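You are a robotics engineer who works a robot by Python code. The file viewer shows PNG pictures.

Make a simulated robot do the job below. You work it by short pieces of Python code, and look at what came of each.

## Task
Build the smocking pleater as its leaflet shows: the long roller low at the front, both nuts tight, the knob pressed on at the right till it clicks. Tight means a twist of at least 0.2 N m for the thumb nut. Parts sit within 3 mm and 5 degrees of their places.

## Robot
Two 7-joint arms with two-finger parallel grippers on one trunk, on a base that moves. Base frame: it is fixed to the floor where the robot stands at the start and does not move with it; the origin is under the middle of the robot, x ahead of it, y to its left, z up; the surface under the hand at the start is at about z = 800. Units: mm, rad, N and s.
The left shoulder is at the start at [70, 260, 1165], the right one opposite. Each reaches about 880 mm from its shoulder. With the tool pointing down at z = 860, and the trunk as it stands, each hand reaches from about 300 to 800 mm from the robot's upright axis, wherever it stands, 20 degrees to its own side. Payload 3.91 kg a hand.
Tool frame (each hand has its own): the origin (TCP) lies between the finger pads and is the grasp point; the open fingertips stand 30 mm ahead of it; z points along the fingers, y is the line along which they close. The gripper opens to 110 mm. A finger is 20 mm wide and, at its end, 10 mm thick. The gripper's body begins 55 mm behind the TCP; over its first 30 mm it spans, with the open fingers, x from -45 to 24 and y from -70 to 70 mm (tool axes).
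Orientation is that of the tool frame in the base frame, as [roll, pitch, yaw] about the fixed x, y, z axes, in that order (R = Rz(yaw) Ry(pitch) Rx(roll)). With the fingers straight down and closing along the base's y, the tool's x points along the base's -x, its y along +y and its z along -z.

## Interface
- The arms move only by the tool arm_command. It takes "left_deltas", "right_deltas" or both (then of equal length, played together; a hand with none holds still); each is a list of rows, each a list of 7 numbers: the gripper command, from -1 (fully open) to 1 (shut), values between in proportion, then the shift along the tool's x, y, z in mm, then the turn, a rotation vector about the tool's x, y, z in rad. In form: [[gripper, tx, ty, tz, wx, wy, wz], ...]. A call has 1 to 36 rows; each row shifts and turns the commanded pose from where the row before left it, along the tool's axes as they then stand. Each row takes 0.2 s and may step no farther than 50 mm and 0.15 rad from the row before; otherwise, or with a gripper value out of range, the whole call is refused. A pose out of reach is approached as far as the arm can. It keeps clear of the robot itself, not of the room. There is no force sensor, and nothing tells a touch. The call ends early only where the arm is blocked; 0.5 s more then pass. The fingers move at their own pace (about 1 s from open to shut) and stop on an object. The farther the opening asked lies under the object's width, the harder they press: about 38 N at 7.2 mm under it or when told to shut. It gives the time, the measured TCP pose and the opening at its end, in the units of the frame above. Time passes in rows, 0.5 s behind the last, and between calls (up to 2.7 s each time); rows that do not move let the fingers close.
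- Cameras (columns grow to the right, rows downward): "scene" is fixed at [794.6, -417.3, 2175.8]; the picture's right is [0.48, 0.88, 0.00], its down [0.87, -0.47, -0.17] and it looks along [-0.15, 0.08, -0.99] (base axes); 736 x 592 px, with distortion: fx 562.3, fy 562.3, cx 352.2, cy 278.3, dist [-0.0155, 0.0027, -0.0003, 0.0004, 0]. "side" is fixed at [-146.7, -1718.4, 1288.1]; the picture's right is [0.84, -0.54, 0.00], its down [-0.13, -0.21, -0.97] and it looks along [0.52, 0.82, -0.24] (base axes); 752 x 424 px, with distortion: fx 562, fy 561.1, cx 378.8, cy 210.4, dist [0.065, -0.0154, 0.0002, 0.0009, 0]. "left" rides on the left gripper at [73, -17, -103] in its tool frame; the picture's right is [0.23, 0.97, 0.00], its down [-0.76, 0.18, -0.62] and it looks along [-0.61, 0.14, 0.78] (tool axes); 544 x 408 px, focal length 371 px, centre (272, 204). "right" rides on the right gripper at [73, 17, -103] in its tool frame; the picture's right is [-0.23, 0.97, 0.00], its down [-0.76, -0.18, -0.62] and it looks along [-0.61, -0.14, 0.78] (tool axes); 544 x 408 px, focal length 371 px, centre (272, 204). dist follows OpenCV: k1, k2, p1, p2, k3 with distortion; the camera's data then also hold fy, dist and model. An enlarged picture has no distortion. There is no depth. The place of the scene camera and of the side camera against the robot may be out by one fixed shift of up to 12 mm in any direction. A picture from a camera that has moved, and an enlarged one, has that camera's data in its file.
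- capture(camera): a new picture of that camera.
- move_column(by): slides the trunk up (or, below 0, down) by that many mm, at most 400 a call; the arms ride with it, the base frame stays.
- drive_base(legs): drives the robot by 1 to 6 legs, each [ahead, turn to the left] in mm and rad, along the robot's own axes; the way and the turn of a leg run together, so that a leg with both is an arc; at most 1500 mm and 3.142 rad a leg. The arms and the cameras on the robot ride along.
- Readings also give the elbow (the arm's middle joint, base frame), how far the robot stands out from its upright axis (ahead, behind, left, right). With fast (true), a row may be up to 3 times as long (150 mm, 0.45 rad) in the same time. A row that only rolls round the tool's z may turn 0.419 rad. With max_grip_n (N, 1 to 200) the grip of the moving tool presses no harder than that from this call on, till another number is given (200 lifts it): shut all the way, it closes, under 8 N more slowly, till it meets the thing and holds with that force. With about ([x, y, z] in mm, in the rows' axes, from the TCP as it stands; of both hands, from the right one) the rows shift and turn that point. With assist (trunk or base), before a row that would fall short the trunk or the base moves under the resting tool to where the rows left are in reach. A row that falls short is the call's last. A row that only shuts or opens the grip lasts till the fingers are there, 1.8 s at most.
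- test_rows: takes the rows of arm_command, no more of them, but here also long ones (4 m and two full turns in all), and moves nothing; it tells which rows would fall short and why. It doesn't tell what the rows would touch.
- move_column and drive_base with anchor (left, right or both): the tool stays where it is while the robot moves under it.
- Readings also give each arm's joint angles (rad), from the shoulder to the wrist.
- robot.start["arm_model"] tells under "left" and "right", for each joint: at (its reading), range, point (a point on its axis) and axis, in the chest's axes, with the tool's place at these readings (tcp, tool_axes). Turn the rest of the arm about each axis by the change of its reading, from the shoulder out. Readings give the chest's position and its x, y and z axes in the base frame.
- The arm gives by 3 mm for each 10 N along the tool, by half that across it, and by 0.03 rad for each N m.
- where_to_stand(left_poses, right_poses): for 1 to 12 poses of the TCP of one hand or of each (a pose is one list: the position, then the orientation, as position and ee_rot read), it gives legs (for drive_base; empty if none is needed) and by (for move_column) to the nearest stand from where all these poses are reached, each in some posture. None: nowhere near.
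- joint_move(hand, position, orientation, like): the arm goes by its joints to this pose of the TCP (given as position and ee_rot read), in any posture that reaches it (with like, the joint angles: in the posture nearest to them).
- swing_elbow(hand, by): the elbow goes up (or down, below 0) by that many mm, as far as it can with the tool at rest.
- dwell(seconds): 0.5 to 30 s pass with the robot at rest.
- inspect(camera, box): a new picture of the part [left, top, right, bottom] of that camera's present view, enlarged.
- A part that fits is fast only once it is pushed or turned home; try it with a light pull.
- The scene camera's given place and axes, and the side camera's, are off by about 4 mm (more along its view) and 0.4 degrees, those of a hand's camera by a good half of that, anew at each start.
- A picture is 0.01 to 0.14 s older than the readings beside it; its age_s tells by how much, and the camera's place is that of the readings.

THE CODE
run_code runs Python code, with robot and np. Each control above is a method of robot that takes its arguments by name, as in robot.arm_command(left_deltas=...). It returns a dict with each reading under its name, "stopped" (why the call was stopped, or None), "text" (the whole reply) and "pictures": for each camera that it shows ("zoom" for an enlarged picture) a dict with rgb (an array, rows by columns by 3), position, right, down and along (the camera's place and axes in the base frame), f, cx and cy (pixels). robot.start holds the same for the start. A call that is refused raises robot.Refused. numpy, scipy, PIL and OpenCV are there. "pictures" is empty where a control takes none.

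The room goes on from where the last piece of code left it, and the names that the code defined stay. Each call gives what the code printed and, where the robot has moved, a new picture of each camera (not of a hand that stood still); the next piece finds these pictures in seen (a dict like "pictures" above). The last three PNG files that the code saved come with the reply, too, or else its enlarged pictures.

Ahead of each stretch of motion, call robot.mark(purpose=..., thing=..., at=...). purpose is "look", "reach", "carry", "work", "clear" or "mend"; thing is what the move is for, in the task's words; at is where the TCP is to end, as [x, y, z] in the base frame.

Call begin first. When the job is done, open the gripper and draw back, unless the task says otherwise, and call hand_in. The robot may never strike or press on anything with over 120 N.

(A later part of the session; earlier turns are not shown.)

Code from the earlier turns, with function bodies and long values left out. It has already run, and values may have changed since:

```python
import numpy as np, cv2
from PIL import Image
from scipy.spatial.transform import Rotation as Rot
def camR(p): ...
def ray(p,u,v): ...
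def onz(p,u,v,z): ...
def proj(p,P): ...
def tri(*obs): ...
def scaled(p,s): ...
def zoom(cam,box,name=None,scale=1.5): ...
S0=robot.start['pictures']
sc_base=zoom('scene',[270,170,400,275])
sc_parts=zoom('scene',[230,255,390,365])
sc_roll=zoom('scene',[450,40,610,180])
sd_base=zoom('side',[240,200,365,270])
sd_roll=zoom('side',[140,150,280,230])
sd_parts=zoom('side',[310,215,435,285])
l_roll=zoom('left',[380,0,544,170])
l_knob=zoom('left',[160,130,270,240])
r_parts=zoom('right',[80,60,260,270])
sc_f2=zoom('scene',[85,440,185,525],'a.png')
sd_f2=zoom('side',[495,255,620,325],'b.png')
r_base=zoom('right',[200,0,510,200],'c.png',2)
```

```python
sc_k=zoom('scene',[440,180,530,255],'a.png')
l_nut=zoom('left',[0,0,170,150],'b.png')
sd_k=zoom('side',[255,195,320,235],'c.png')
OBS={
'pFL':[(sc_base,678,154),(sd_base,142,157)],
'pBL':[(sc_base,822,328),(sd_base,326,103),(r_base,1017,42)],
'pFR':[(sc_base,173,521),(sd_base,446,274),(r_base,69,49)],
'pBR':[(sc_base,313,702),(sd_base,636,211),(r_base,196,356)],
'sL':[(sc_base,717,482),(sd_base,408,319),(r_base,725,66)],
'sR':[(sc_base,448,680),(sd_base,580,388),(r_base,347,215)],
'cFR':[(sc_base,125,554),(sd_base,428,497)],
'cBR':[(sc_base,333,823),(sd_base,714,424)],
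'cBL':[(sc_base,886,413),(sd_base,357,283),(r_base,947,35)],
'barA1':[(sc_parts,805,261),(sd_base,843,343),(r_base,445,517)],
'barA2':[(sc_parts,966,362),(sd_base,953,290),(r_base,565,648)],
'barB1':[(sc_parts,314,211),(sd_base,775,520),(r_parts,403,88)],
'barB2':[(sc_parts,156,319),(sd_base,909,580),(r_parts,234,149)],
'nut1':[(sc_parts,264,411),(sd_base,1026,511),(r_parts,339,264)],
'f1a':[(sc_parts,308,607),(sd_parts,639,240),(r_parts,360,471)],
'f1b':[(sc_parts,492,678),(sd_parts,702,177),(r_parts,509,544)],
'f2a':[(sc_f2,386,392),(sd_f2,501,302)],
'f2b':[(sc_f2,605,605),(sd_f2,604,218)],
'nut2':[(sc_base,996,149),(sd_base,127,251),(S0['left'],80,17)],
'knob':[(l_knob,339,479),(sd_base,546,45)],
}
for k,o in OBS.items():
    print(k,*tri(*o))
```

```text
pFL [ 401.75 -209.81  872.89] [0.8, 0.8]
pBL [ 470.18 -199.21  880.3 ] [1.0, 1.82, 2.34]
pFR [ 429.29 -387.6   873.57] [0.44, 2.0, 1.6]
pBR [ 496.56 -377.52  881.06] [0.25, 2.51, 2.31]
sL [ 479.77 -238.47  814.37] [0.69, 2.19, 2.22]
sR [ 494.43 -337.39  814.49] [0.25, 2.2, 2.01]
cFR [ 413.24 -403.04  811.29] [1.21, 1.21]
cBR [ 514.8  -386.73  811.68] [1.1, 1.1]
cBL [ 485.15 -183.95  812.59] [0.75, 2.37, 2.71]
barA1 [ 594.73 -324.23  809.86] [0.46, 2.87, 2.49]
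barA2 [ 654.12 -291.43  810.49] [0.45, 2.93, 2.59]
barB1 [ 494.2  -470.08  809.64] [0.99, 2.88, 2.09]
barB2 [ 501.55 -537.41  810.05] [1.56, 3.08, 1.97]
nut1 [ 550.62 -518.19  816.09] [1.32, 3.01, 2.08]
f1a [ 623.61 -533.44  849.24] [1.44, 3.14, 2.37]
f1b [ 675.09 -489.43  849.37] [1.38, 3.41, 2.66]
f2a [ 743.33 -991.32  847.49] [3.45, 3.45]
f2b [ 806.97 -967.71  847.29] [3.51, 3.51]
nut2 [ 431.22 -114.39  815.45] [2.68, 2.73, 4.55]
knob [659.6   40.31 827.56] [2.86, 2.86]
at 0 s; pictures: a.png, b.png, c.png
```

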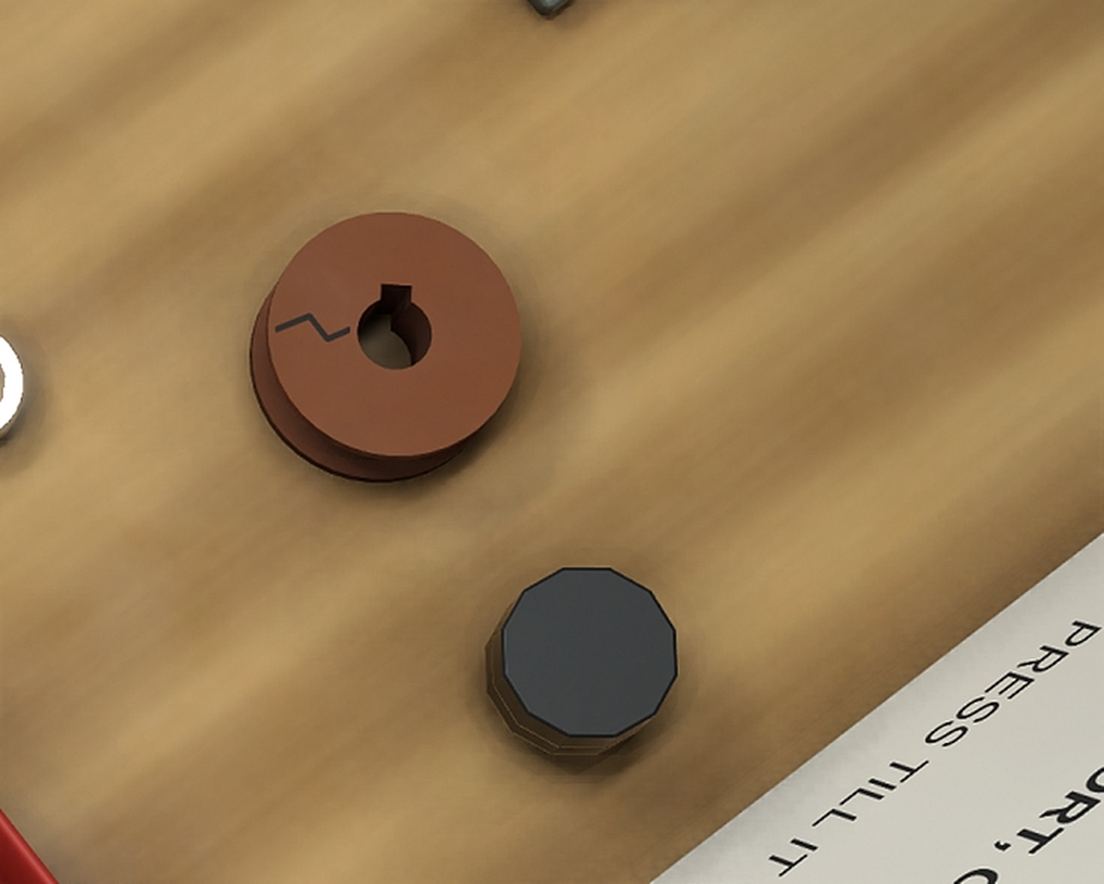

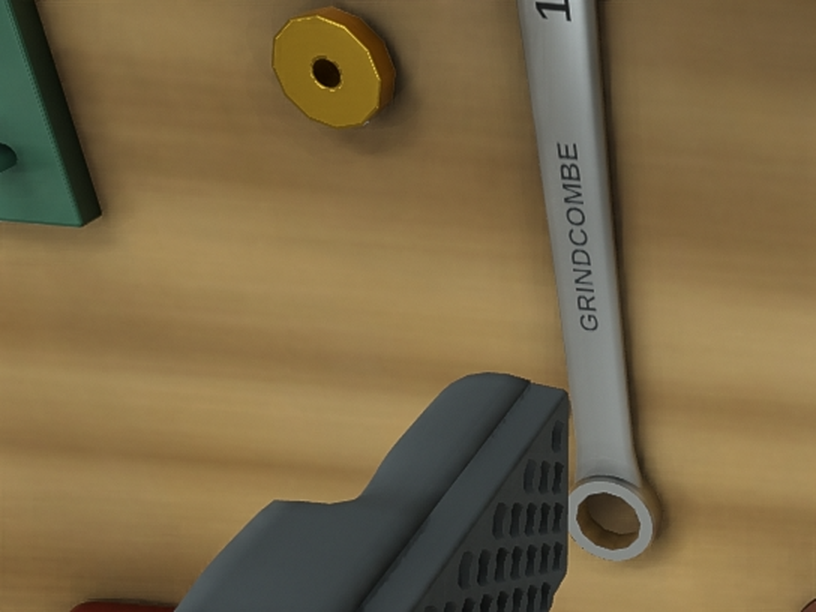

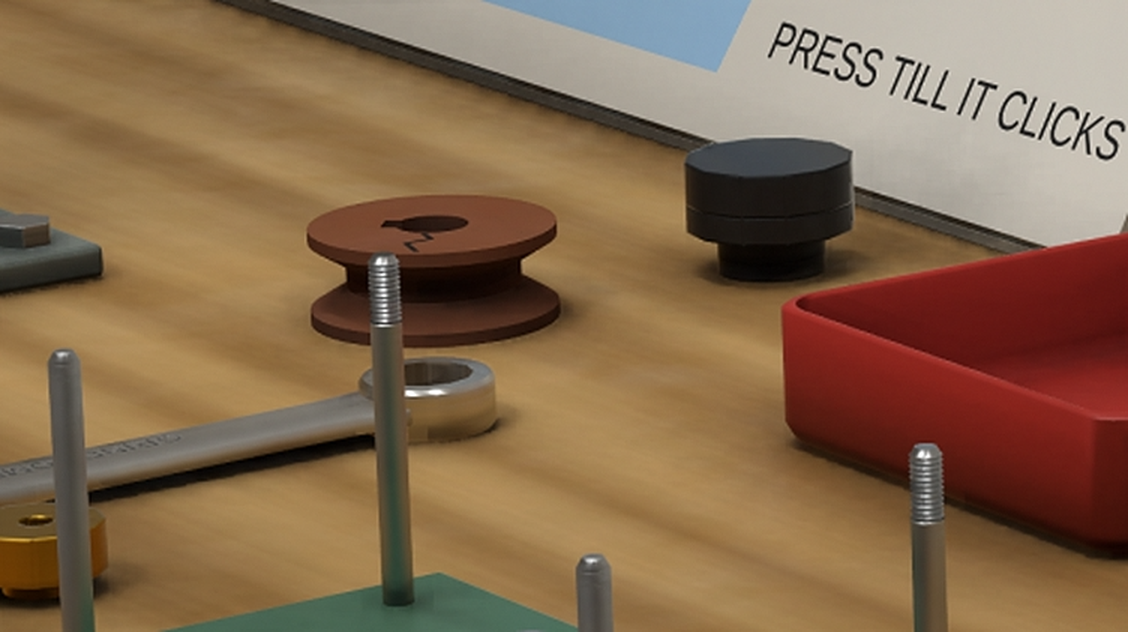

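```python
from scipy.optimize import least_squares
for p in [sc_base,sc_parts,sc_roll,sc_f2,sc_k,S0['scene']]: p['cam']='scene'
for p in [sd_base,sd_roll,sd_parts,sd_f2,sd_k,S0['side']]: p['cam']='side'
for p in [l_roll,l_knob,l_nut,S0['left']]: p['cam']='left'
for p in [r_parts,r_base,S0['right']]: p['cam']='right'
def zoom(cam,box,name=None,scale=1.5):
    r=robot.inspect(camera=cam,box=[int(b) for b in box])
    p=r['pictures']['zoom']
    if scale!=1: p=scaled(p,scale)
    p['cam']=cam
    if name: Image.fromarray(p['rgb']).save(name)
    return p
l_mot=zoom('left',[260,20,410,160],'a.png')
OBS['nut2']=[(sc_base,996,149),(sd_base,127,251),(l_nut,326,72)]
OBS['knob']=[(l_knob,339,479),(sd_k,769,157),(sc_k,589,652)]
OBS['pul']=[(l_knob,386,217),(sd_k,435,222),(sc_k,394,332)]
OBS['cBL'].append((l_nut,80,225))
CAL={c:np.zeros(6) for c in ['scene','side','left','right']}
def cor(p,cal=None):
    c=(cal or CAL)[p['cam']]; R=camR(p); q=dict(p)
    q['position']=np.array(p['position'])+R.T@c[:3]
    R2=Rot.from_rotvec(c[3:]).as_matrix().T@R
    q['right'],q['down'],q['along']=R2
    return q
sc_roll2=zoom('scene',[500,45,590,135],'b.png')
sd_roll2=zoom('side',[165,175,235,215],'c.png')
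```

```text
at 0 s; pictures: a.png, b.png, c.png
```

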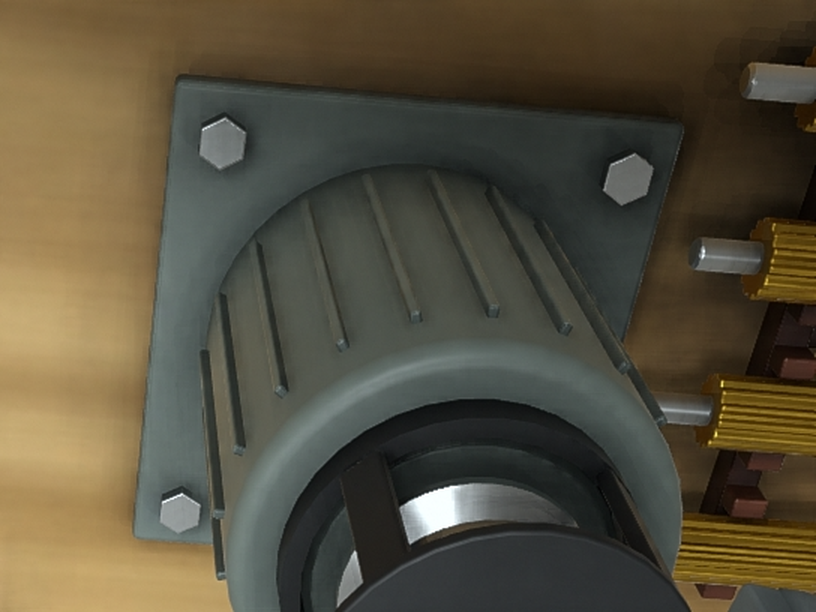

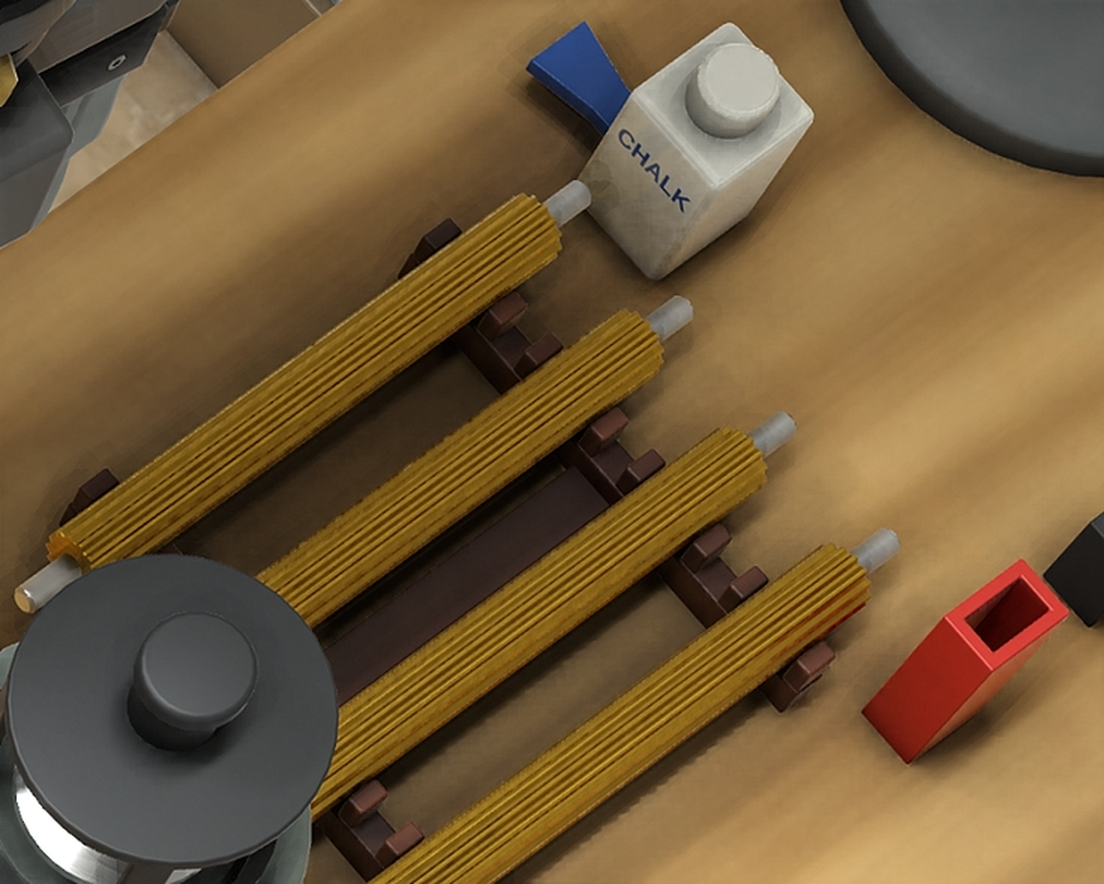

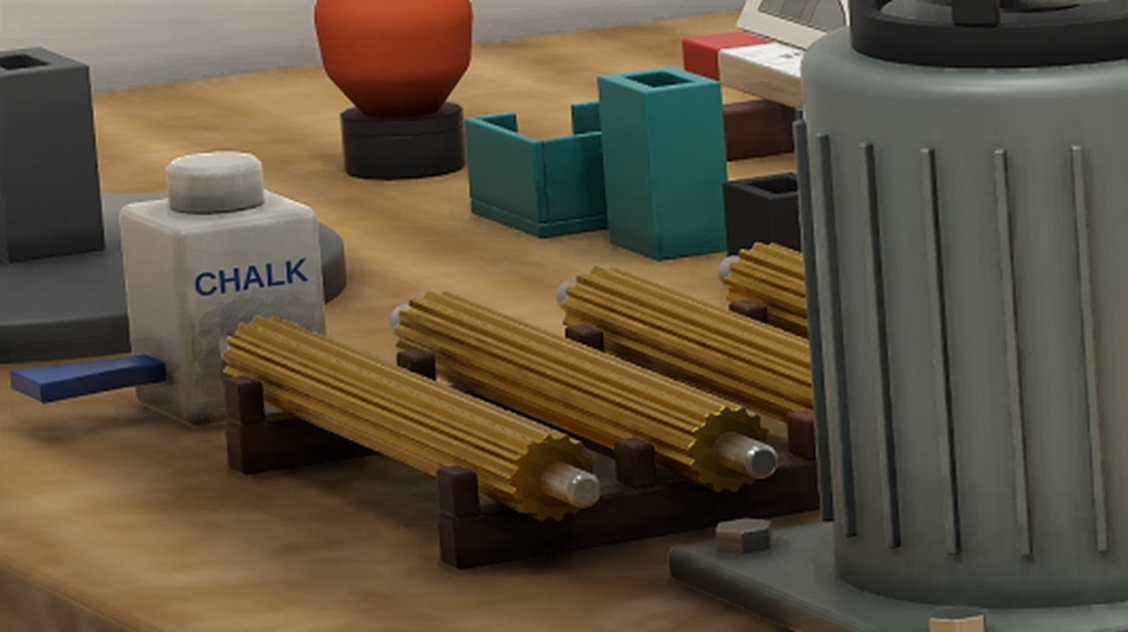

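```python
OBS['mFR']=[(l_mot,222,143),(sc_roll,111,649),(sd_roll,679,507)]
OBS['mBR']=[(l_mot,180,511),(sc_roll,273,841),(sd_roll,896,467)]
OBS['mFL']=[(l_mot,628,179),(sd_roll2,743,526)]
OBS['r1R']=[(l_mot,747,80),(sc_roll2,24,600),(sd_roll2,585,490)]
OBS['r2R']=[(l_mot,695,254),(sd_roll2,761,461)]
ZG=[['barA1','barA2','barB1','barB2'],['f1a','f1b','f2a','f2b'],['nut1','nut2'],['pFL','pFR'],['pBL','pBR'],['sL','sR'],['cFR','cBR','cBL'],['mFR','mBR','mFL'],['r1R','r2R']]
def BA(OBS,ZG=[],sig=1.2,verbose=True,extra=None):
    names=list(OBS); cams=['scene','side','left','right']
    X0=np.array([tri(*[(cor(p),u,v) for p,u,v in OBS[n]])[0] for n in names])
    def unpack(x):
        cal={c:x[6*i:6*i+6]*np.array([1,1,1,1e-3,1e-3,1e-3]) for i,c in enumerate(cams)}
        return cal,x[24:27],x[27:].reshape(-1,3)
    def res(x):
        cal,sh,X=unpack(x); r=[]; cache={}
        for n,P in zip(names,X):
            for p,u,v in OBS[n]:
                if id(p) not in cache: cache[id(p)]=cor(p,cal)
                q=cache[id(p)]
                r+=list((proj(q,P)[0]-[u,v])/(sig*p.get('w',1)))
        for c in cams:
            if c in('scene','side'):
                R=camR(S0[c]); r+=list((cal[c][:3]-R@sh)/np.array([2.5,2.5,4])); r+=list(cal[c][3:]/0.005)
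            else:
                r+=list(cal[c][:3]/np.array([1.5,1.5,2.2])); r+=list(cal[c][3:]/0.003)
        r+=list(sh/5)
        D=dict(zip(names,X))
        for g in ZG:
            z=np.array([D[n][2] for n in g if n in D]); r+=list((z-z.mean())/0.1)
        if extra: r+=list(extra(D))
        return np.array(r)
    x0=np.r_[np.concatenate([CAL[c]*np.array([1,1,1,1e3,1e3,1e3]) for c in cams]),np.zeros(3),X0.ravel()]
    s=least_squares(res,x0,loss='soft_l1',f_scale=2)
    cal,sh,X=unpack(s.x); D=dict(zip(names,X))
    C=np.linalg.inv(s.jac.T@s.jac); sd=np.sqrt(np.diag(C))
    if verbose:
        for i,c in enumerate(cams): print(c,s.x[6*i:6*i+6],'+-',sd[6*i:6*i+6])
        for i,n in enumerate(names):
            print(n,D[n],'+-',sd[27+3*i:30+3*i],[round(float(np.linalg.norm(proj(cor(p,cal),D[n])[0]-[u,v])),1) for p,u,v in OBS[n]])
    return cal,D
cal,D=BA(OBS,ZG); CAL.update(cal)
n=np.linalg.norm
for a,b in [('pFL','pBL'),('pFR','pBR'),('pFL','pFR'),('pBL','pBR'),('barA1','barA2'),('barB1','barB2'),('f1a','f1b'),('f2a','f2b')]:
    d=D[b]-D[a]; print(a,b,round(n(d[:2]),2),round(np.degrees(np.arctan2(d[1],d[0])),2))
```

```text
scene [-2.94  4.16 -0.52  0.54  3.6   5.75] +- [3.05 2.92 2.99 1.77 2.01 1.48]
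side [ 3.13 -2.71 -4.48 -0.85  2.04  0.06] +- [3.08 2.49 4.02 1.07 1.55 1.17]
left [-0.1  -0.38 -4.78  0.25  1.61  0.55] +- [1.32 1.23 2.43 2.2  2.38 1.69]
right [ 0.96 -0.04  4.15 -0.14  1.59 -0.46] +- [1.33 1.2  2.38 1.96 1.99 1.62]
pFL [ 407.21 -209.11  873.63] +- [1.8  1.36 2.3 ] [0.3, 0.4]
pBL [ 474.24 -199.29  880.55] +- [1.81 1.35 2.29] [0.1, 1.9, 0.6]
pFR [ 433.24 -386.88  873.65] +- [1.78 1.4  2.3 ] [0.1, 0.8, 0.5]
pBR [ 500.51 -377.11  880.59] +- [1.82 1.41 2.29] [0.9, 0.5, 0.7]
sL [ 483.96 -238.28  814.15] +- [1.83 1.36 2.39] [0.3, 0.3, 0.1]
sR [ 498.45 -337.01  814.15] +- [1.84 1.4  2.39] [0.7, 0.6, 0.5]
cFR [ 418.11 -402.48  812.15] +- [1.82 1.46 2.39] [0.4, 1.4]
cBR [ 519.73 -386.81  812.18] +- [1.87 1.46 2.39] [1.0, 1.0]
cBL [ 489.54 -183.99  812.2 ] +- [1.85 1.39 2.39] [1.2, 1.3, 1.2, 0.8]
barA1 [ 598.84 -324.14  809.2 ] +- [1.93 1.43 2.39] [0.5, 0.5, 0.3]
barA2 [ 658.53 -291.41  809.22] +- [2.01 1.45 2.39] [0.6, 0.6, 0.4]
barB1 [ 498.07 -469.39  809.2 ] +- [1.86 1.53 2.39] [0.4, 0.8, 0.4]
barB2 [ 505.35 -536.68  809.22] +- [1.88 1.63 2.39] [0.9, 0.9, 0.5]
nut1 [ 554.49 -517.76  815.21] +- [1.91 1.61 2.38] [0.4, 0.3, 0.3]
f1a [ 627.56 -533.47  848.2 ] +- [1.97 1.66 2.36] [0.0, 0.3, 0.5]
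f1b [ 679.17 -489.68  848.2 ] +- [2.01 1.63 2.36] [0.3, 0.3, 0.2]
f2a [ 745.47 -993.92  848.21] +- [2.29 2.49 2.36] [0.2, 0.3]
f2b [ 809.06 -970.74  848.21] +- [2.35 2.49 2.36] [0.5, 0.6]
nut2 [ 434.27 -115.13  815.21] +- [1.83 1.36 2.38] [0.8, 0.4, 0.8]
knob [664.    39.33 826.23] +- [2.07 1.53 2.44] [0.8, 0.2, 0.7]
pul [583.97  40.66 821.8 ] +- [1.99 1.49 2.42] [1.0, 2.4, 1.2]
mFR [418.3  107.85 812.87] +- [1.9  1.55 2.43] [0.6, 0.4, 2.1]
mBR [520.9  123.03 812.88] +- [1.98 1.61 2.43] [0.3, 0.4, 0.4]
mFL [403.36 210.92 812.92] +- [1.94 1.79 2.43] [0.5, 1.1]
r1R [373.15 225.69 822.37] +- [1.94 1.8  2.41] [0.4, 0.4, 0.0]
r2R [414.53 231.88 822.38] +- [1.96 1.85 2.42] [0.9, 0.8]
pFL pBL 67.74 8.34
pFR pBR 67.98 8.26
pFL pFR 179.67 -81.67
pBL pBR 179.76 -81.6
barA1 barA2 68.07 28.74
barB1 barB2 67.68 -83.82
f1a f1b 67.68 40.31
f2a f2b 67.69 20.03
at 0 s; pictures: none, as the robot has not moved
```

```python
sc=cor(S0['scene']); sd=cor(S0['side'])
print('table front edge',[onz(sc,u,v,800) for u,v in [(60,378),(230,255),(400,133),(560,20)]])
print('table right edge',[onz(sc,u,v,800) for u,v in [(54,384),(140,525)]])
print('robot base rim',[onz(sc,u,v,250) for u,v in [(283,100),(417,120),(380,72)]])
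print('leaflet bottom',[onz(sc,u,v,800) for u,v in [(150,512),(303,408),(313,398),(452,292),(480,268),(608,170)]])
# frame 2 dims
q=cor(sc_f2)
pts=[onz(q,u,v,848.2) for u,v in [(375,329),(326,385),(620,670),(668,614),(463,416),(417,473),(577,527),(526,577),(507,455),(459,509),(487,538),(533,484)]]
c=(D['f2a']+D['f2b'])/2; ax=(D['f2b']-D['f2a']);ax/=n(ax); ay=np.cross([0,0,1],ax)
print([np.array([(P-c)@ax,(P-c)@ay]) for P in pts])
# slot bottoms: on the +y side face
for u,v in [(527,400),(553,425),(591,464),(619,488),(458,293),(744,571)]:
    o,d=ray(q,u,v); t=((c+8*ay-o)@ay)/(d@ay); P=o+t*d; print('face',(P-c)@ax,P[2])
def Rtool(yaw,pitch=0,roll=0):
    # fingers down, tool -x along heading yaw (deg); pitch>0 leans the fingertips forward (along heading); roll>0 leans them to the left
    R0=np.diag([-1.,1,-1])
    return Rot.from_euler('z',yaw,degrees=True).as_matrix()@Rot.from_euler('x',roll,degrees=True).as_matrix()@Rot.from_euler('y',-pitch,degrees=True).as_matrix()@R0
def pose(P,R): return [float(x) for x in P]+[float(x) for x in Rot.from_matrix(R).as_euler('xyz')]
for pit in (0,20,40):
    print(pit,robot.where_to_stand(right_poses=[pose([777,-982,860],Rtool(20,pit)),pose([777,-982,940],Rtool(20,pit))])['text'])
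    print(pit,robot.where_to_stand(right_poses=[pose([777,-982,860],Rtool(20,pit)),pose([467,-382,870],Rtool(8,pit)),pose([467,-382,950],Rtool(8,pit))])['text'])
print(robot.where_to_stand(left_poses=[pose([360,315,850],Rtool(-81.7)),pose([490,335,850],Rtool(-81.7)),pose([454,-293,860],Rtool(-81.7)),pose([454,-293,940],Rtool(-81.7))])['text'])
print(robot.where_to_stand(right_poses=[pose([360,315,850],Rtool(98.3)),pose([490,335,850],Rtool(98.3)),pose([454,-293,860],Rtool(98.3)),pose([454,-293,940],Rtool(98.3))])['text'])
```

```text
table front edge [array([  465.17, -1041.7 ,   800.  ]), array([ 392.86, -543.84,  800.  ]), array([316.64, -10.74, 800.  ]), array([242.38, 531.43, 800.  ])]
table right edge [array([  471.24, -1060.33,   800.  ]), array([  862.62, -1016.2 ,   800.  ])]
robot base rim [array([-195.3 , -159.35,  250.  ]), array([110.69, 233.21, 250.  ]), array([-120.55,  208.18,  250.  ])]
leaflet bottom [array([ 847.89, -983.33,  800.  ]), array([ 810.72, -559.78,  800.  ]), array([ 801.62, -527.75,  800.  ]), array([ 741.52, -105.24,  800.  ]), array([723.24, -13.25, 800.  ]), array([662.7 , 409.52, 800.  ])]
[array([-45.14,   7.83]), array([-44.88,  -7.61]), array([45.88, -7.55]), array([45.6 ,  7.62]), array([-17.53,   7.55]), array([-16.67,  -7.56]), array([17.8 ,  7.46]), array([16.74, -7.29]), array([-4.44,  8.09]), array([-4.38, -6.85]), array([ 4.54, -7.12]), array([4.16, 7.52])]
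face -14.200222312516123 818.5493061781565
face -6.001484380979747 818.5037401194274
face 6.483851717436805 819.4324946727704
face 14.66597564744898 818.2016782509486
face -45.348120938504834 801.9456068606326
face 46.436274541715896 802.8016847413303
0 legs: [[0.0, -0.675], [480.2, 0.0], [0.0, 0.675]]
by: 0.0
0 legs: [[0.0, -1.107], [503.1, 0.0], [0.0, 1.368]]
by: -100.0
20 legs: [[0.0, -0.675], [480.2, 0.0], [0.0, 0.675]]
by: 0.0
20 legs: [[0.0, -1.25], [474.3, 0.0], [0.0, 1.511]]
by: -200.0
40 legs: [[0.0, -1.03], [437.3, 0.0], [0.0, 1.03]]
by: 0.0
40 legs: [[0.0, -1.447], [604.7, 0.0], [0.0, 1.709]]
by: 100.0
legs: [[0.0, -1.571], [225.0, 0.0], [0.0, 1.571]]
by: 0.0
legs: [[0.0, 1.25], [237.2, 0.0], [0.0, -1.25]]
by: 100.0
at 0 s; pictures: scene, side
```

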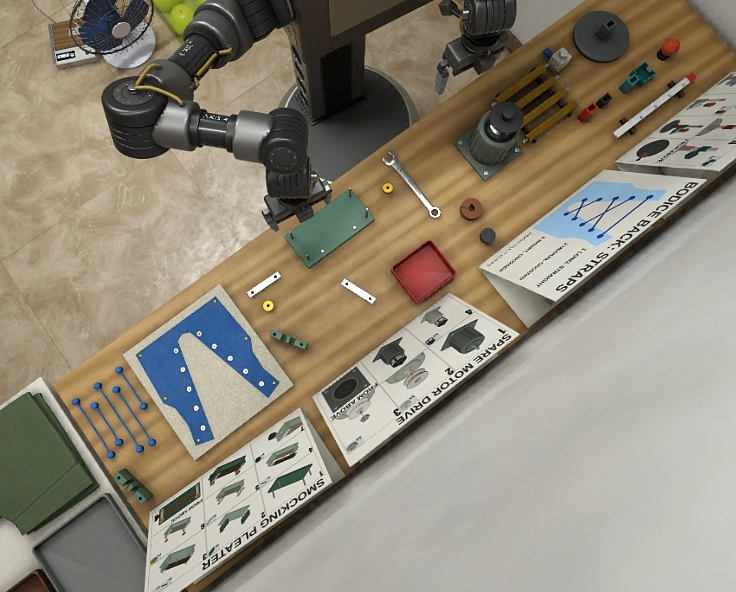

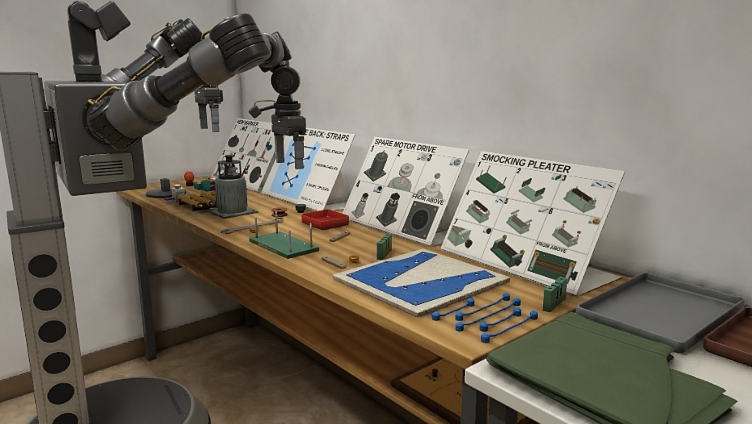

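```python
AM=robot.start['arm_model']
def rv(a,t):
    K=np.array([[0,-a[2],a[1]],[a[2],0,-a[0]],[-a[1],a[0],0]]); return np.eye(3)+np.sin(t)*K+(1-np.cos(t))*K@K
class Arm:
    def __init__(s,h):
        m=AM[h]; s.q0=np.array(m['at']); s.lim=np.array(m['range']); s.p=np.array(m['point']); s.a=np.array(m['axis']); s.a/=n(s.a,axis=1)[:,None]
        s.t=np.array(m['tcp']); s.R=np.array(m['tool_axes']).T
    def fk(s,q,full=False):
        R=np.eye(3); t=np.zeros(3); ps=[];As=[]
        for i in range(7):
            ps.append(R@s.p[i]+t); As.append(R@s.a[i])
            Ri=rv(s.a[i],q[i]-s.q0[i]); t=t+R@(s.p[i]-Ri@s.p[i]); R=R@Ri
        P=R@s.t+t
        return (P,R@s.R,np.array(ps),np.array(As)) if full else (P,R@s.R)
    def ik(s,P,Rd,q=None,it=80,marg=0.02):
        q=np.array(s.q0 if q is None else q,float); lo=s.lim[:,0]+marg; hi=s.lim[:,1]-marg; q=np.clip(q,lo,hi)
        for k in range(it):
            p,R,ps,As=s.fk(q,True)
            e=np.r_[(P-p)/300,Rot.from_matrix(Rd@R.T).as_rotvec()]
            if n(e)<1e-4: break
            J=np.vstack([np.cross(As,p-ps).T/300,As.T]); free=np.ones(7,bool)
            for _ in range(3):
                Jf=J*free; dq=Jf.T@np.linalg.solve(Jf@Jf.T+1e-3*np.eye(6),e)
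                bad=((q>=hi-1e-9)&(dq>0))|((q<=lo+1e-9)&(dq<0))
                if not bad.any(): break
                free&=~bad
            dq*=min(1,0.3/max(1e-9,np.abs(dq).max())); q=np.clip(q+dq,lo,hi)
        return q,n(e[:3])*300,n(e[3:])
ARM={h:Arm(h) for h in('left','right')}
def tochest(P,R,st):
    x,y,h,z=st; Rz=rv([0,0,1],h); return Rz.T@(np.array(P,float)-[x,y,z]),Rz.T@R
def chk(h,P,R,st,q=None):
    q,ep,er=ARM[h].ik(*tochest(P,R,st),q)
    p,_,ps,_=ARM[h].fk(q,True); el=rv([0,0,1],st[2])@ps[3]+[st[0],st[1],st[3]]
    return q,ep,er,el
for st in [(0,0,-0.5,1165),(0,0,-0.7,1165),(0,-150,-0.2,1165),(20,-225,0,1165),(30,-200,-0.1,1165),(30,-200,-0.3,1165)]:
    print(st)
    for nm,h,P,R in [('r1','left',[360,315,850],Rtool(98.3)),('r1','left',[360,315,850],Rtool(-81.7)),('r4','left',[486,333,850],Rtool(-81.7)),('pl','left',[454,-293,860],Rtool(-81.7)),('plup','left',[454,-293,940],Rtool(-81.7)),('knob','left',[664,39,850],Rtool(0,30)),
        ('fL','right',[441,-204,870],Rtool(8.3)),('fR','right',[467,-382,870],Rtool(8.3)),('barA','right',[628,-308,835],Rtool(29)),('barB','right',[502,-503,835],Rtool(-84)),('f1','right',[653,-511,860],Rtool(40)),('kn','right',[462,-420,840],Rtool(98.3,45))]:
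        q,ep,er,el=chk(h,P,R,st); print('  ',nm,h,q,round(ep,1),round(er,3),el.round(0))
zoom('side',[0,0,380,424],'a.png',1.2);
```

```text
(0, 0, -0.5, 1165)
   r1 left [ 1.86  1.84 -2.13  2.49 -1.45 -0.19 -1.84] 39.1 0.075 [ 305.  554. 1128.]
   r1 left [ 1.24  0.34 -2.55  2.49 -1.45 -0.83 -2.98] 174.3 0.436 [ 532.  129. 1023.]
   r4 left [ 1.28  0.6  -2.55  2.49 -1.45 -1.07 -2.98] 179.7 0.607 [ 546.  224. 1047.]
   pl left [ 2.23 -0.38 -2.55  1.79 -0.24  0.28 -2.98] 87.8 0.544 [ 364.  -81. 1355.]
   plup left [ 2.4  -0.38 -2.55  1.72 -0.1   0.53 -2.98] 87.9 0.475 [ 333.  -64. 1401.]
   knob left [ 1.85  0.62 -2.35  1.91 -1.   -0.5  -2.98] 0.0 0.0 [ 559.  221. 1231.]
   fL right [ 1.79 -0.14 -2.02  1.53 -1.1   0.23  2.6 ] 0.0 0.0 [ 295. -367. 1231.]
   fR right [ 1.78  0.12 -2.13  1.34 -1.09  0.32  2.17] 0.0 0.0 [ 257. -457. 1227.]
   barA right [ 1.58 -0.38 -2.55  0.48 -0.86  0.8   1.77] 31.7 0.09 [ 315. -289. 1144.]
   barB right [ 1.5  -0.03 -1.88  0.27 -1.41  0.28  2.88] 0.0 0.0 [ 286. -406. 1127.]
   f1 right [ 1.58 -0.16 -2.55  0.3  -0.71  1.09  1.5 ] 105.9 0.318 [ 299. -371. 1142.]
   kn right [ 1.58  0.2  -2.38  0.83 -0.54  1.27  0.47] 0.0 0.0 [ 239. -490. 1144.]
(0, 0, -0.7, 1165)
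   r1 left [-0.02  2.07 -1.55  2.49  0.   -0.36 -2.28] 29.4 0.056 [ 447.  416. 1321.]
   r1 left [ 0.56  0.99 -2.55  2.49 -1.45 -1.99 -2.98] 136.4 0.512 [493. 328. 964.]
   r4 left [ 1.05  0.89 -2.55  2.49 -1.45 -1.36 -2.98] 194.1 0.552 [ 561.  239. 1017.]
   pl left [ 2.19 -0.38 -2.55  1.95 -0.47  0.08 -2.98] 95.4 0.395 [ 346. -156. 1345.]
   plup left [ 2.4  -0.37 -2.55  1.95 -0.33  0.28 -2.98] 95.5 0.375 [ 317. -126. 1403.]
   knob left [ 1.75  1.   -2.15  2.08 -1.25 -0.63 -2.95] 0.0 0.0 [ 589.  243. 1189.]
   fL right [ 1.73 -0.38 -1.95  1.23 -1.2   0.28  2.36] 0.0 0.0 [ 252. -333. 1207.]
   fR right [ 1.75 -0.22 -2.22  0.98 -1.06  0.51  2.01] 0.0 0.0 [ 232. -394. 1211.]
   barA right [ 1.76 -0.38 -2.55  0.94 -0.45  0.58  2.09] 85.7 0.243 [ 250. -345. 1205.]
   barB right [ 1.44 -0.37 -2.55  0.05 -1.22  0.89  2.98] 30.7 0.066 [ 244. -347. 1094.]
   f1 right [ 1.59 -0.33 -2.55  0.32 -0.55  1.09  1.65] 140.8 0.393 [ 245. -365. 1145.]
   kn right [ 1.41 -0.13 -2.53  0.33  0.02  1.59  0.94] 9.3 0.037 [ 207. -428. 1081.]
(0, -150, -0.2, 1165)
   r1 left [ 1.8   1.68 -1.98  2.26 -1.45 -0.14 -2.22] 0.0 0.0 [ 185.  465. 1150.]
   r1 left [ 1.43  0.19 -2.55  2.49 -1.45 -0.63 -2.98] 220.6 0.674 [ 491.   70. 1088.]
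   r4 left [ 1.64  0.26 -2.55  2.49 -1.45 -0.63 -2.98] 279.3 0.699 [ 500.   95. 1164.]
   pl left [ 2.32 -0.38 -2.55  1.77 -0.1   0.52 -2.98] 113.5 0.739 [ 354. -116. 1380.]
   plup left [ 2.5  -0.38 -2.55  1.73  0.17  0.72 -2.98] 110.6 0.621 [ 311. -108. 1426.]
   knob left [ 1.93  0.36 -2.55  1.87 -0.81 -0.47 -2.98] 32.6 0.143 [ 483.  137. 1266.]
   fL right [ 1.59 -0.08 -1.7   1.63 -1.44  0.01  2.94] 0.0 0.0 [ 396. -432. 1168.]
   fR right [ 1.8   0.28 -2.06  1.8  -1.11  0.12  2.72] 0.0 0.0 [ 359. -568. 1235.]
   barA right [ 1.63 -0.25 -2.35  0.69 -1.04  0.63  1.96] 0.0 0.0 [ 394. -377. 1165.]
   barB right [ 1.39 -0.09 -2.55  0.05 -1.45  1.    2.98] 84.5 0.182 [ 384. -442. 1072.]
   f1 right [ 1.6  -0.04 -2.55  0.43 -1.05  0.87  1.38] 1.2 0.004 [ 394. -462. 1151.]
   kn right [ 1.6   0.67 -2.1   1.6  -0.54  0.63  0.76] 0.0 0.0 [ 283. -690. 1157.]
(20, -225, 0, 1165)
   r1 left [ 2.17  1.45 -2.44  2.02 -1.3  -0.06 -2.46] 0.0 0.0 [ 156.  409. 1182.]
   r1 left [ 1.54  0.07 -2.55  2.49 -1.45 -0.58 -2.98] 247.5 0.792 [ 467.   43. 1127.]
   r4 left [ 1.72  0.27 -2.55  2.49 -1.45 -1.38 -2.98] 267.6 1.105 [ 459.  121. 1194.]
   pl left [ 2.36 -0.38 -2.55  1.64  0.15  0.84 -2.98] 149.4 0.84 [ 350. -122. 1392.]
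   plup left [ 1.61 -0.38 -2.55  0.38  1.45  1.99 -2.54] 100.4 0.381 [ 435. -122. 1152.]
   knob left [ 1.92  0.2  -2.55  1.83 -0.78 -0.46 -2.98] 51.6 0.227 [ 450.   95. 1271.]
   fL right [ 1.55 -0.04 -1.68  1.59 -1.45  0.04  2.98] 29.4 0.099 [ 466. -437. 1154.]
   fR right [ 1.58  0.43 -1.7   2.01 -1.45 -0.03  2.98] 4.8 0.017 [ 446. -616. 1165.]
   barA right [ 1.69  0.01 -2.17  1.16 -1.06  0.34  2.27] 0.0 0.0 [ 468. -463. 1195.]
   barB right [ 1.32  0.03 -2.55  0.05 -1.45  1.08  2.98] 148.4 0.294 [ 451. -480. 1048.]
   f1 right [ 1.76  0.38 -2.23  1.21 -1.07  0.37  1.74] 0.0 0.0 [ 447. -603. 1216.]
   kn right [ 1.56  0.9  -2.07  1.94 -0.49  0.33  0.9 ] 0.0 0.0 [ 347. -764. 1147.]
(30, -200, -0.1, 1165)
   r1 left [ 1.82  1.66 -1.99  2.17 -1.44 -0.12 -2.4 ] 0.0 0.0 [ 160.  430. 1151.]
   r1 left [ 1.46  0.14 -2.55  2.49 -1.45 -0.59 -2.98] 241.0 0.738 [ 499.   49. 1096.]
   r4 left [ 1.65  0.2  -2.55  2.49 -1.45 -0.63 -2.98] 300.9 0.742 [ 505.   72. 1171.]
   pl left [ 2.37 -0.38 -2.55  1.81  0.01  0.59 -2.98] 116.4 0.803 [ 367. -130. 1395.]
   plup left [ 2.54 -0.38 -2.55  1.72  0.32  0.85 -2.98] 125.4 0.639 [ 325. -126. 1435.]
   knob left [ 1.93  0.32 -2.55  1.93 -0.81 -0.51 -2.98] 39.4 0.173 [ 484.  120. 1270.]
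   fL right [ 1.56 -0.09 -1.68  1.62 -1.45  0.03  2.98] 22.2 0.075 [ 452. -438. 1157.]
   fR right [ 1.79  0.32 -2.02  2.   -1.14  0.04  2.98] 0.0 0.0 [ 425. -592. 1233.]
   barA right [ 1.69 -0.08 -2.18  1.09 -1.05  0.38  2.2 ] 0.0 0.0 [ 452. -448. 1192.]
   barB right [ 1.34 -0.04 -2.55  0.05 -1.45  1.05  2.98] 134.9 0.26 [ 436. -470. 1054.]
   f1 right [ 1.75  0.26 -2.26  1.1  -1.06  0.43  1.66] 0.0 0.0 [ 433. -578. 1211.]
   kn right [ 1.57  0.81 -2.07  1.87 -0.52  0.41  0.86] 0.0 0.0 [ 327. -747. 1149.]
(30, -200, -0.3, 1165)
   r1 left [ 1.54  2.01 -1.76  2.21 -1.39 -0.12 -2.51] 0.0 0.0 [ 151.  407. 1163.]
   r1 left [ 1.27  0.4  -2.55  2.49 -1.45 -0.72 -2.98] 253.0 0.71 [ 530.   54. 1036.]
   r4 left [ 1.49  0.43 -2.55  2.49 -1.45 -0.67 -2.98] 276.1 0.793 [ 548.   60. 1112.]
   pl left [ 1.75 -0.21 -1.95  2.46 -1.45 -0.37 -2.98] 107.8 0.373 [ 487. -179. 1220.]
   plup left [ 2.58 -0.38 -2.55  2.12 -0.02  0.32 -2.98] 73.5 0.6 [ 324. -183. 1443.]
   knob left [ 1.95  0.65 -2.55  2.1  -0.94 -0.64 -2.98] 35.1 0.149 [ 523.  145. 1256.]
   fL right [ 1.59 -0.31 -1.69  1.51 -1.44  0.02  2.95] 0.0 0.0 [ 398. -433. 1166.]
   fR right [ 1.79  0.07 -2.01  1.78 -1.12  0.13  2.82] 0.0 0.0 [ 377. -578. 1234.]
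   barA right [ 1.58 -0.38 -2.14  0.64 -1.26  0.5   1.86] 32.4 0.064 [ 395. -412. 1151.]
   barB right [ 1.38 -0.22 -2.02  0.05 -1.45  0.44  2.98] 107.4 0.13 [ 391. -469. 1084.]
   f1 right [ 1.65 -0.16 -2.47  0.59 -1.02  0.77  1.52] 0.0 0.0 [ 398. -502. 1171.]
   kn right [ 1.56  0.51 -2.04  1.67 -0.54  0.53  0.84] 0.0 0.0 [ 301. -724. 1147.]
at 0 s; pictures: a.png
```

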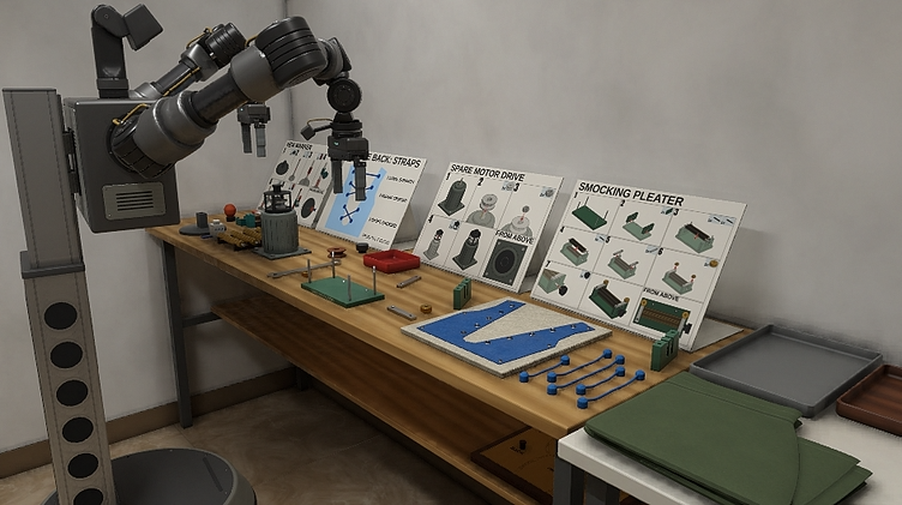

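```python
def wrap(a): return (a+np.pi)%(2*np.pi)-np.pi
def chk(h,P,R,st,q=None):
    A=ARM[h]; L=A.lim.copy(); A.lim[6]=[-20,20]
    q,ep,er=A.ik(*tochest(P,R,st),q); A.lim=L; q[6]=wrap(q[6])
    p,_,ps,_=A.fk(q,True); el=rv([0,0,1],st[2])@ps[3]+[st[0],st[1],st[3]]
    return q,ep,er,el
T=[('r1','left',[360,315,850],Rtool(98.3)),('r4','left',[486,333,850],Rtool(98.3)),('r4up','left',[486,333,1040],Rtool(98.3)),('mid','left',[400,0,980],Rtool(98.3)),('pl','left',[454,-293,860],Rtool(98.3)),('plup','left',[454,-293,940],Rtool(98.3)),('knob','left',[664,39,850],Rtool(0,30)),('knob','right',[664,39,850],Rtool(30,30)),('nut2','right',[434,-115,835],Rtool(8)),
        ('fL','right',[441,-204,870],Rtool(8.3)),('fR','right',[467,-382,870],Rtool(8.3)),('barA','right',[628,-308,835],Rtool(29)),('barB','right',[502,-503,835],Rtool(96)),('f1','right',[653,-511,860],Rtool(40)),('kn','right',[462,-420,840],Rtool(98.3,45)),('kn','left',[462,-420,840],Rtool(98.3,30))]
for st in [(0,0,-0.5,1165),(0,-150,-0.2,1165),(20,-225,0,1165),(40,-225,0.1,1165),(30,-200,-0.1,1165),(30,-260,-0.1,1165)]:
    print(st)
    for nm,h,P,R in T:
        q,ep,er,el=chk(h,P,R,st); print('  ',nm,h,q,round(ep,1),round(er,3),el.round(0))
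```

```text
9 -0.8   0.16 -0.56] 0.0 0.0 [ 481.  161. 1401.]
   pl left [ 1.61 -0.16 -1.81  1.15 -1.36  0.13 -1.17] 0.0 0.0 [ 466.  -62. 1171.]
   plup left [ 1.76 -0.15 -1.76  1.2  -1.43  0.25 -1.14] 0.0 0.0 [ 464.  -56. 1228.]
   knob left [ 1.67  0.72 -2.02  1.89 -1.23 -0.57 -3.06] 0.0 0.0 [ 561.  252. 1180.]
   knob right [ 1.24 -0.38 -1.44  0.83 -1.01 -0.33  1.5 ] 110.2 0.083 [ 301. -268. 1059.]
   nut2 right [ 1.72 -0.34 -2.03  1.44 -1.08  0.2   2.73] 0.0 0.0 [ 313. -294. 1202.]
   fL right [ 1.79 -0.14 -2.02  1.53 -1.1   0.23  2.6 ] 0.0 0.0 [ 295. -367. 1231.]
   fR right [ 1.78  0.12 -2.13  1.34 -1.09  0.32  2.17] 0.0 0.0 [ 257. -457. 1227.]
   barA right [ 1.58 -0.38 -2.55  0.48 -0.86  0.8   1.77] 31.7 0.09 [ 315. -289. 1144.]
   barB right [ 1.7   0.05 -2.5   0.86 -0.86  0.65  0.4 ] 0.0 0.0 [ 269. -444. 1188.]
   f1 right [ 1.58 -0.16 -2.55  0.3  -0.71  1.09  1.5 ] 105.9 0.318 [ 299. -371. 1142.]
   kn right [ 1.58  0.2  -2.38  0.83 -0.54  1.27  0.47] 0.0 0.0 [ 239. -490. 1144.]
   kn left [ 1.6  -0.38 -1.99  0.78 -1.45  0.38 -1.34] 119.5 0.359 [ 405. -115. 1164.]
(0, -150, -0.2, 1165)
   r1 left [ 1.8   1.68 -1.98  2.26 -1.45 -0.14 -2.22] 0.0 0.0 [ 185.  465. 1150.]
   r4 left [ 1.93  1.39 -2.19  1.81 -1.3  -0.   -2.4 ] 0.0 0.0 [ 284.  433. 1180.]
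   r4up left [ 2.57  1.18 -2.55  1.8  -1.45  0.32 -2.32] 52.1 0.037 [ 294.  406. 1287.]
   mid left [ 2.08  0.61 -1.9   2.49 -1.23  0.23 -0.95] 0.0 0.0 [ 443.  224. 1314.]
   pl left [ 1.62 -0.14 -1.79  1.46 -1.35  0.07 -1.2 ] 0.0 0.0 [ 467.  -63. 1175.]
   plup left [ 1.77 -0.13 -1.71  1.51 -1.42  0.21 -1.16] 0.0 0.0 [ 463.  -58. 1234.]
   knob left [ 1.6   0.71 -1.9   1.75 -1.06 -0.52  2.74] 0.0 0.0 [ 464.  252. 1163.]
   knob right [ 1.27 -0.38 -1.47  0.81 -0.89 -0.48  1.74] 103.4 0.034 [ 370. -317. 1068.]
   nut2 right [ 1.71 -0.37 -2.01  1.45 -1.1   0.19  3.07] 0.0 0.0 [ 383. -325. 1200.]
   fL right [ 1.79 -0.13 -1.98  1.69 -1.12  0.16  3.04] 0.0 0.0 [ 390. -415. 1232.]
   fR right [ 1.8   0.28 -2.06  1.8  -1.11  0.12  2.72] 0.0 0.0 [ 359. -568. 1235.]
   barA right [ 1.63 -0.25 -2.35  0.69 -1.04  0.63  1.96] 0.0 0.0 [ 394. -377. 1165.]
   barB right [ 1.79  0.42 -2.26  1.59 -0.97  0.19  0.85] 0.0 0.0 [ 334. -619. 1224.]
   f1 right [ 1.6  -0.04 -2.55  0.43 -1.05  0.87  1.38] 1.2 0.004 [ 394. -462. 1151.]
   kn right [ 1.6   0.67 -2.1   1.6  -0.54  0.63  0.76] 0.0 0.0 [ 283. -690. 1157.]
   kn left [ 1.62 -0.38 -1.92  1.08 -1.45  0.28 -1.35] 102.1 0.336 [ 420. -141. 1171.]
(20, -225, 0, 1165)
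   r1 left [ 2.17  1.45 -2.44  2.02 -1.3  -0.06 -2.46] 0.0 0.0 [ 156.  409. 1182.]
   r4 left [ 1.79  1.16 -2.1   1.54 -1.25  0.1  -2.62] 0.0 0.0 [ 265.  372. 1188.]
   r4up left [ 2.47  1.01 -2.55  1.57 -1.42  0.43 -2.63] 0.0 0.0 [ 245.  346. 1320.]
   mid left [ 1.9   0.64 -1.65  2.43 -1.45  0.25 -1.2 ] 0.0 0.0 [ 395.  237. 1265.]
   pl left [ 1.62 -0.18 -1.79  1.56 -1.34  0.06 -1.25] 0.0 0.0 [ 456.  -64. 1178.]
   plup left [ 1.78 -0.17 -1.7   1.61 -1.4   0.2  -1.21] 0.0 0.0 [ 451.  -58. 1238.]
   knob left [ 1.58  0.62 -1.87  1.64 -0.97 -0.45  2.51] 0.0 0.0 [ 415.  231. 1157.]
   knob right [ 1.24 -0.38 -0.88  0.48 -1.11 -0.93  1.63] 132.7 0.281 [ 420. -322. 1072.]
   nut2 right [ 1.71 -0.34 -2.    1.5  -1.11  0.16 -3.  ] 0.0 0.0 [ 435. -331. 1199.]
   fL right [ 1.78 -0.1  -1.96  1.8  -1.13  0.12 -2.97] 0.0 0.0 [ 458. -419. 1233.]
   fR right [ 1.81  0.36 -2.04  2.05 -1.13  0.02  3.07] 0.0 0.0 [ 447. -594. 1236.]
   barA right [ 1.69  0.01 -2.17  1.16 -1.06  0.34  2.27] 0.0 0.0 [ 468. -463. 1195.]
   barB right [ 1.8   0.62 -2.21  1.93 -1.04  0.01  1.15] 0.0 0.0 [ 409. -683. 1220.]
   f1 right [ 1.76  0.38 -2.23  1.21 -1.07  0.37  1.74] 0.0 0.0 [ 447. -603. 1216.]
   kn right [ 1.56  0.9  -2.07  1.94 -0.49  0.33  0.9 ] 0.0 0.0 [ 347. -764. 1147.]
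   kn left [ 1.61 -0.38 -1.86  1.27 -1.45  0.2  -1.35] 104.9 0.355 [ 430. -133. 1171.]
(40, -225, 0.1, 1165)
   r1 left [ 1.84  1.35 -2.09  2.02 -1.31 -0.06 -2.45] 0.0 0.0 [ 157.  413. 1179.]
   r4 left [ 1.75  1.04 -2.07  1.54 -1.24  0.1  -2.61] 0.0 0.0 [ 266.  373. 1190.]
   r4up left [ 2.34  0.92 -2.4   1.56 -1.41  0.44 -2.61] 0.0 0.0 [ 245.  348. 1320.]
   mid left [ 1.88  0.53 -1.63  2.4  -1.44  0.25 -1.22] 0.0 0.0 [ 392.  237. 1268.]
   pl left [ 1.63 -0.3  -1.79  1.52 -1.33  0.07 -1.28] 0.0 0.0 [ 448.  -64. 1180.]
   plup left [ 1.79 -0.28 -1.69  1.57 -1.39  0.21 -1.24] 0.0 0.0 [ 442.  -58. 1240.]
   knob left [ 1.58  0.5  -1.88  1.61 -0.97 -0.44  2.51] 0.0 0.0 [ 413.  229. 1159.]
   knob right [ 1.18 -0.38 -0.92  0.62 -0.95 -0.98  1.52] 33.4 0.053 [ 441. -281. 1052.]
   nut2 right [ 1.71 -0.24 -1.98  1.68 -1.12  0.09 -2.84] 0.0 0.0 [ 481. -323. 1201.]
   fL right [ 1.79 -0.01 -1.96  1.97 -1.13  0.05 -2.81] 0.0 0.0 [ 502. -409. 1235.]
   fR right [ 1.81  0.48 -2.06  2.23 -1.15 -0.05 -3.07] 0.0 0.0 [ 490. -593. 1235.]
   barA right [ 1.72  0.2  -2.13  1.43 -1.07  0.21  2.4 ] 0.0 0.0 [ 513. -490. 1204.]
   barB right [ 1.81  0.79 -2.22  2.1  -1.08 -0.08  1.23] 0.0 0.0 [ 440. -698. 1214.]
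   f1 right [ 1.81  0.6  -2.22  1.47 -1.08  0.24  1.84] 0.0 0.0 [ 475. -637. 1224.]
   kn right [ 1.56  1.08 -2.11  2.09 -0.48  0.24  0.89] 0.0 0.0 [ 368. -776. 1148.]
   kn left [ 1.58 -0.38 -1.79  1.39 -1.45  0.11 -1.31] 125.0 0.421 [ 439.  -93. 1163.]
(30, -200, -0.1, 1165)
   r1 left [ 1.82  1.66 -1.99  2.17 -1.44 -0.12 -2.4 ] 0.0 0.0 [ 160.  430. 1151.]
   r4 left [ 1.91  1.34 -2.2   1.73 -1.27  0.03 -2.53] 0.0 0.0 [ 272.  402. 1185.]
   r4up left [ 2.56  1.16 -2.55  1.73 -1.45  0.33 -2.48] 39.0 0.036 [ 273.  378. 1291.]
   mid left [ 2.46  0.38 -2.55  2.49 -0.64  0.16 -1.13] 6.2 0.013 [ 383.  152. 1426.]
   pl left [ 1.62 -0.14 -1.78  1.63 -1.35  0.04 -1.13] 0.0 0.0 [ 486.  -66. 1177.]
   plup left [ 1.78 -0.12 -1.69  1.69 -1.41  0.19 -1.09] 0.0 0.0 [ 481.  -60. 1237.]
   knob left [ 1.58  0.72 -1.87  1.78 -1.04 -0.53  2.65] 0.0 0.0 [ 450.  249. 1158.]
   knob right [ 1.25 -0.38 -1.34  0.74 -1.01 -0.61  1.77] 103.6 0.055 [ 413. -330. 1064.]
   nut2 right [ 1.69 -0.38 -1.96  1.51 -1.14  0.14 -3.06] 0.0 0.0 [ 428. -333. 1193.]
   fL right [ 1.79 -0.14 -1.95  1.8  -1.12  0.12 -3.03] 0.0 0.0 [ 444. -419. 1233.]
   fR right [ 1.8   0.31 -2.04  2.01 -1.12  0.04  2.98] 0.0 0.0 [ 425. -591. 1236.]
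   barA right [ 1.69 -0.08 -2.18  1.09 -1.05  0.38  2.2 ] 0.0 0.0 [ 452. -448. 1192.]
   barB right [ 1.79  0.54 -2.21  1.86 -1.02  0.05  1.07] 0.0 0.0 [ 388. -670. 1222.]
   f1 right [ 1.75  0.26 -2.26  1.1  -1.06  0.43  1.66] 0.0 0.0 [ 433. -578. 1211.]
   kn right [ 1.57  0.81 -2.07  1.87 -0.52  0.41  0.86] 0.0 0.0 [ 327. -747. 1149.]
   kn left [ 1.62 -0.38 -1.89  1.24 -1.45  0.26 -1.29] 95.5 0.323 [ 447. -149. 1173.]
(30, -260, -0.1, 1165)
   r1 left [ 1.63  1.72 -1.8   1.97 -1.41 -0.08 -2.65] 0.0 0.0 [ 137.  371. 1156.]
   r4 left [ 2.05  1.35 -2.39  1.54 -1.22  0.11 -2.73] 0.0 0.0 [ 263.  345. 1192.]
   r4up left [ 2.49  1.19 -2.55  1.47 -1.45  0.31 -2.74] 56.0 0.061 [ 275.  324. 1274.]
   mid left [ 2.46  0.63 -2.55  2.49 -0.84  0.19 -1.32] 10.9 0.023 [ 363.  180. 1394.]
   pl left [ 1.62  0.02 -1.78  1.83 -1.36 -0.01 -1.09] 0.0 0.0 [ 500.  -69. 1177.]
   plup left [ 1.77  0.04 -1.68  1.89 -1.41  0.16 -1.04] 0.0 0.0 [ 494.  -62. 1238.]
   knob left [ 1.57  0.87 -1.86  1.78 -0.97 -0.49  2.48] 0.0 0.0 [ 417.  235. 1155.]
   knob right [ 1.08 -0.38 -1.04  0.76 -0.98 -0.91  1.52] 158.9 0.069 [ 397. -392. 1018.]
   nut2 right [ 1.44 -0.38 -1.64  1.34 -1.45 -0.12  3.04] 23.5 0.073 [ 425. -390. 1117.]
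   fL right [ 1.79 -0.3  -1.95  1.63 -1.12  0.18 -3.03] 0.0 0.0 [ 433. -422. 1231.]
   fR right [ 1.79  0.16 -2.    1.94 -1.12  0.07  3.07] 0.0 0.0 [ 440. -594. 1235.]
   barA right [ 1.67 -0.24 -2.22  0.94 -1.05  0.46  2.23] 0.0 0.0 [ 445. -450. 1183.]
   barB right [ 1.78  0.4  -2.17  1.86 -1.03  0.04  1.21] 0.0 0.0 [ 414. -685. 1221.]
   f1 right [ 1.74  0.17 -2.24  1.11 -1.06  0.43  1.77] 0.0 0.0 [ 443. -601. 1211.]
   kn right [ 1.53  0.7  -2.01  1.9  -0.5   0.3   0.96] 0.0 0.0 [ 357. -777. 1138.]
   kn left [ 1.66 -0.38 -1.98  1.28 -1.45  0.33 -1.28] 65.3 0.229 [ 447. -208. 1183.]
at 0 s; pictures: none, as the robot has not moved
```

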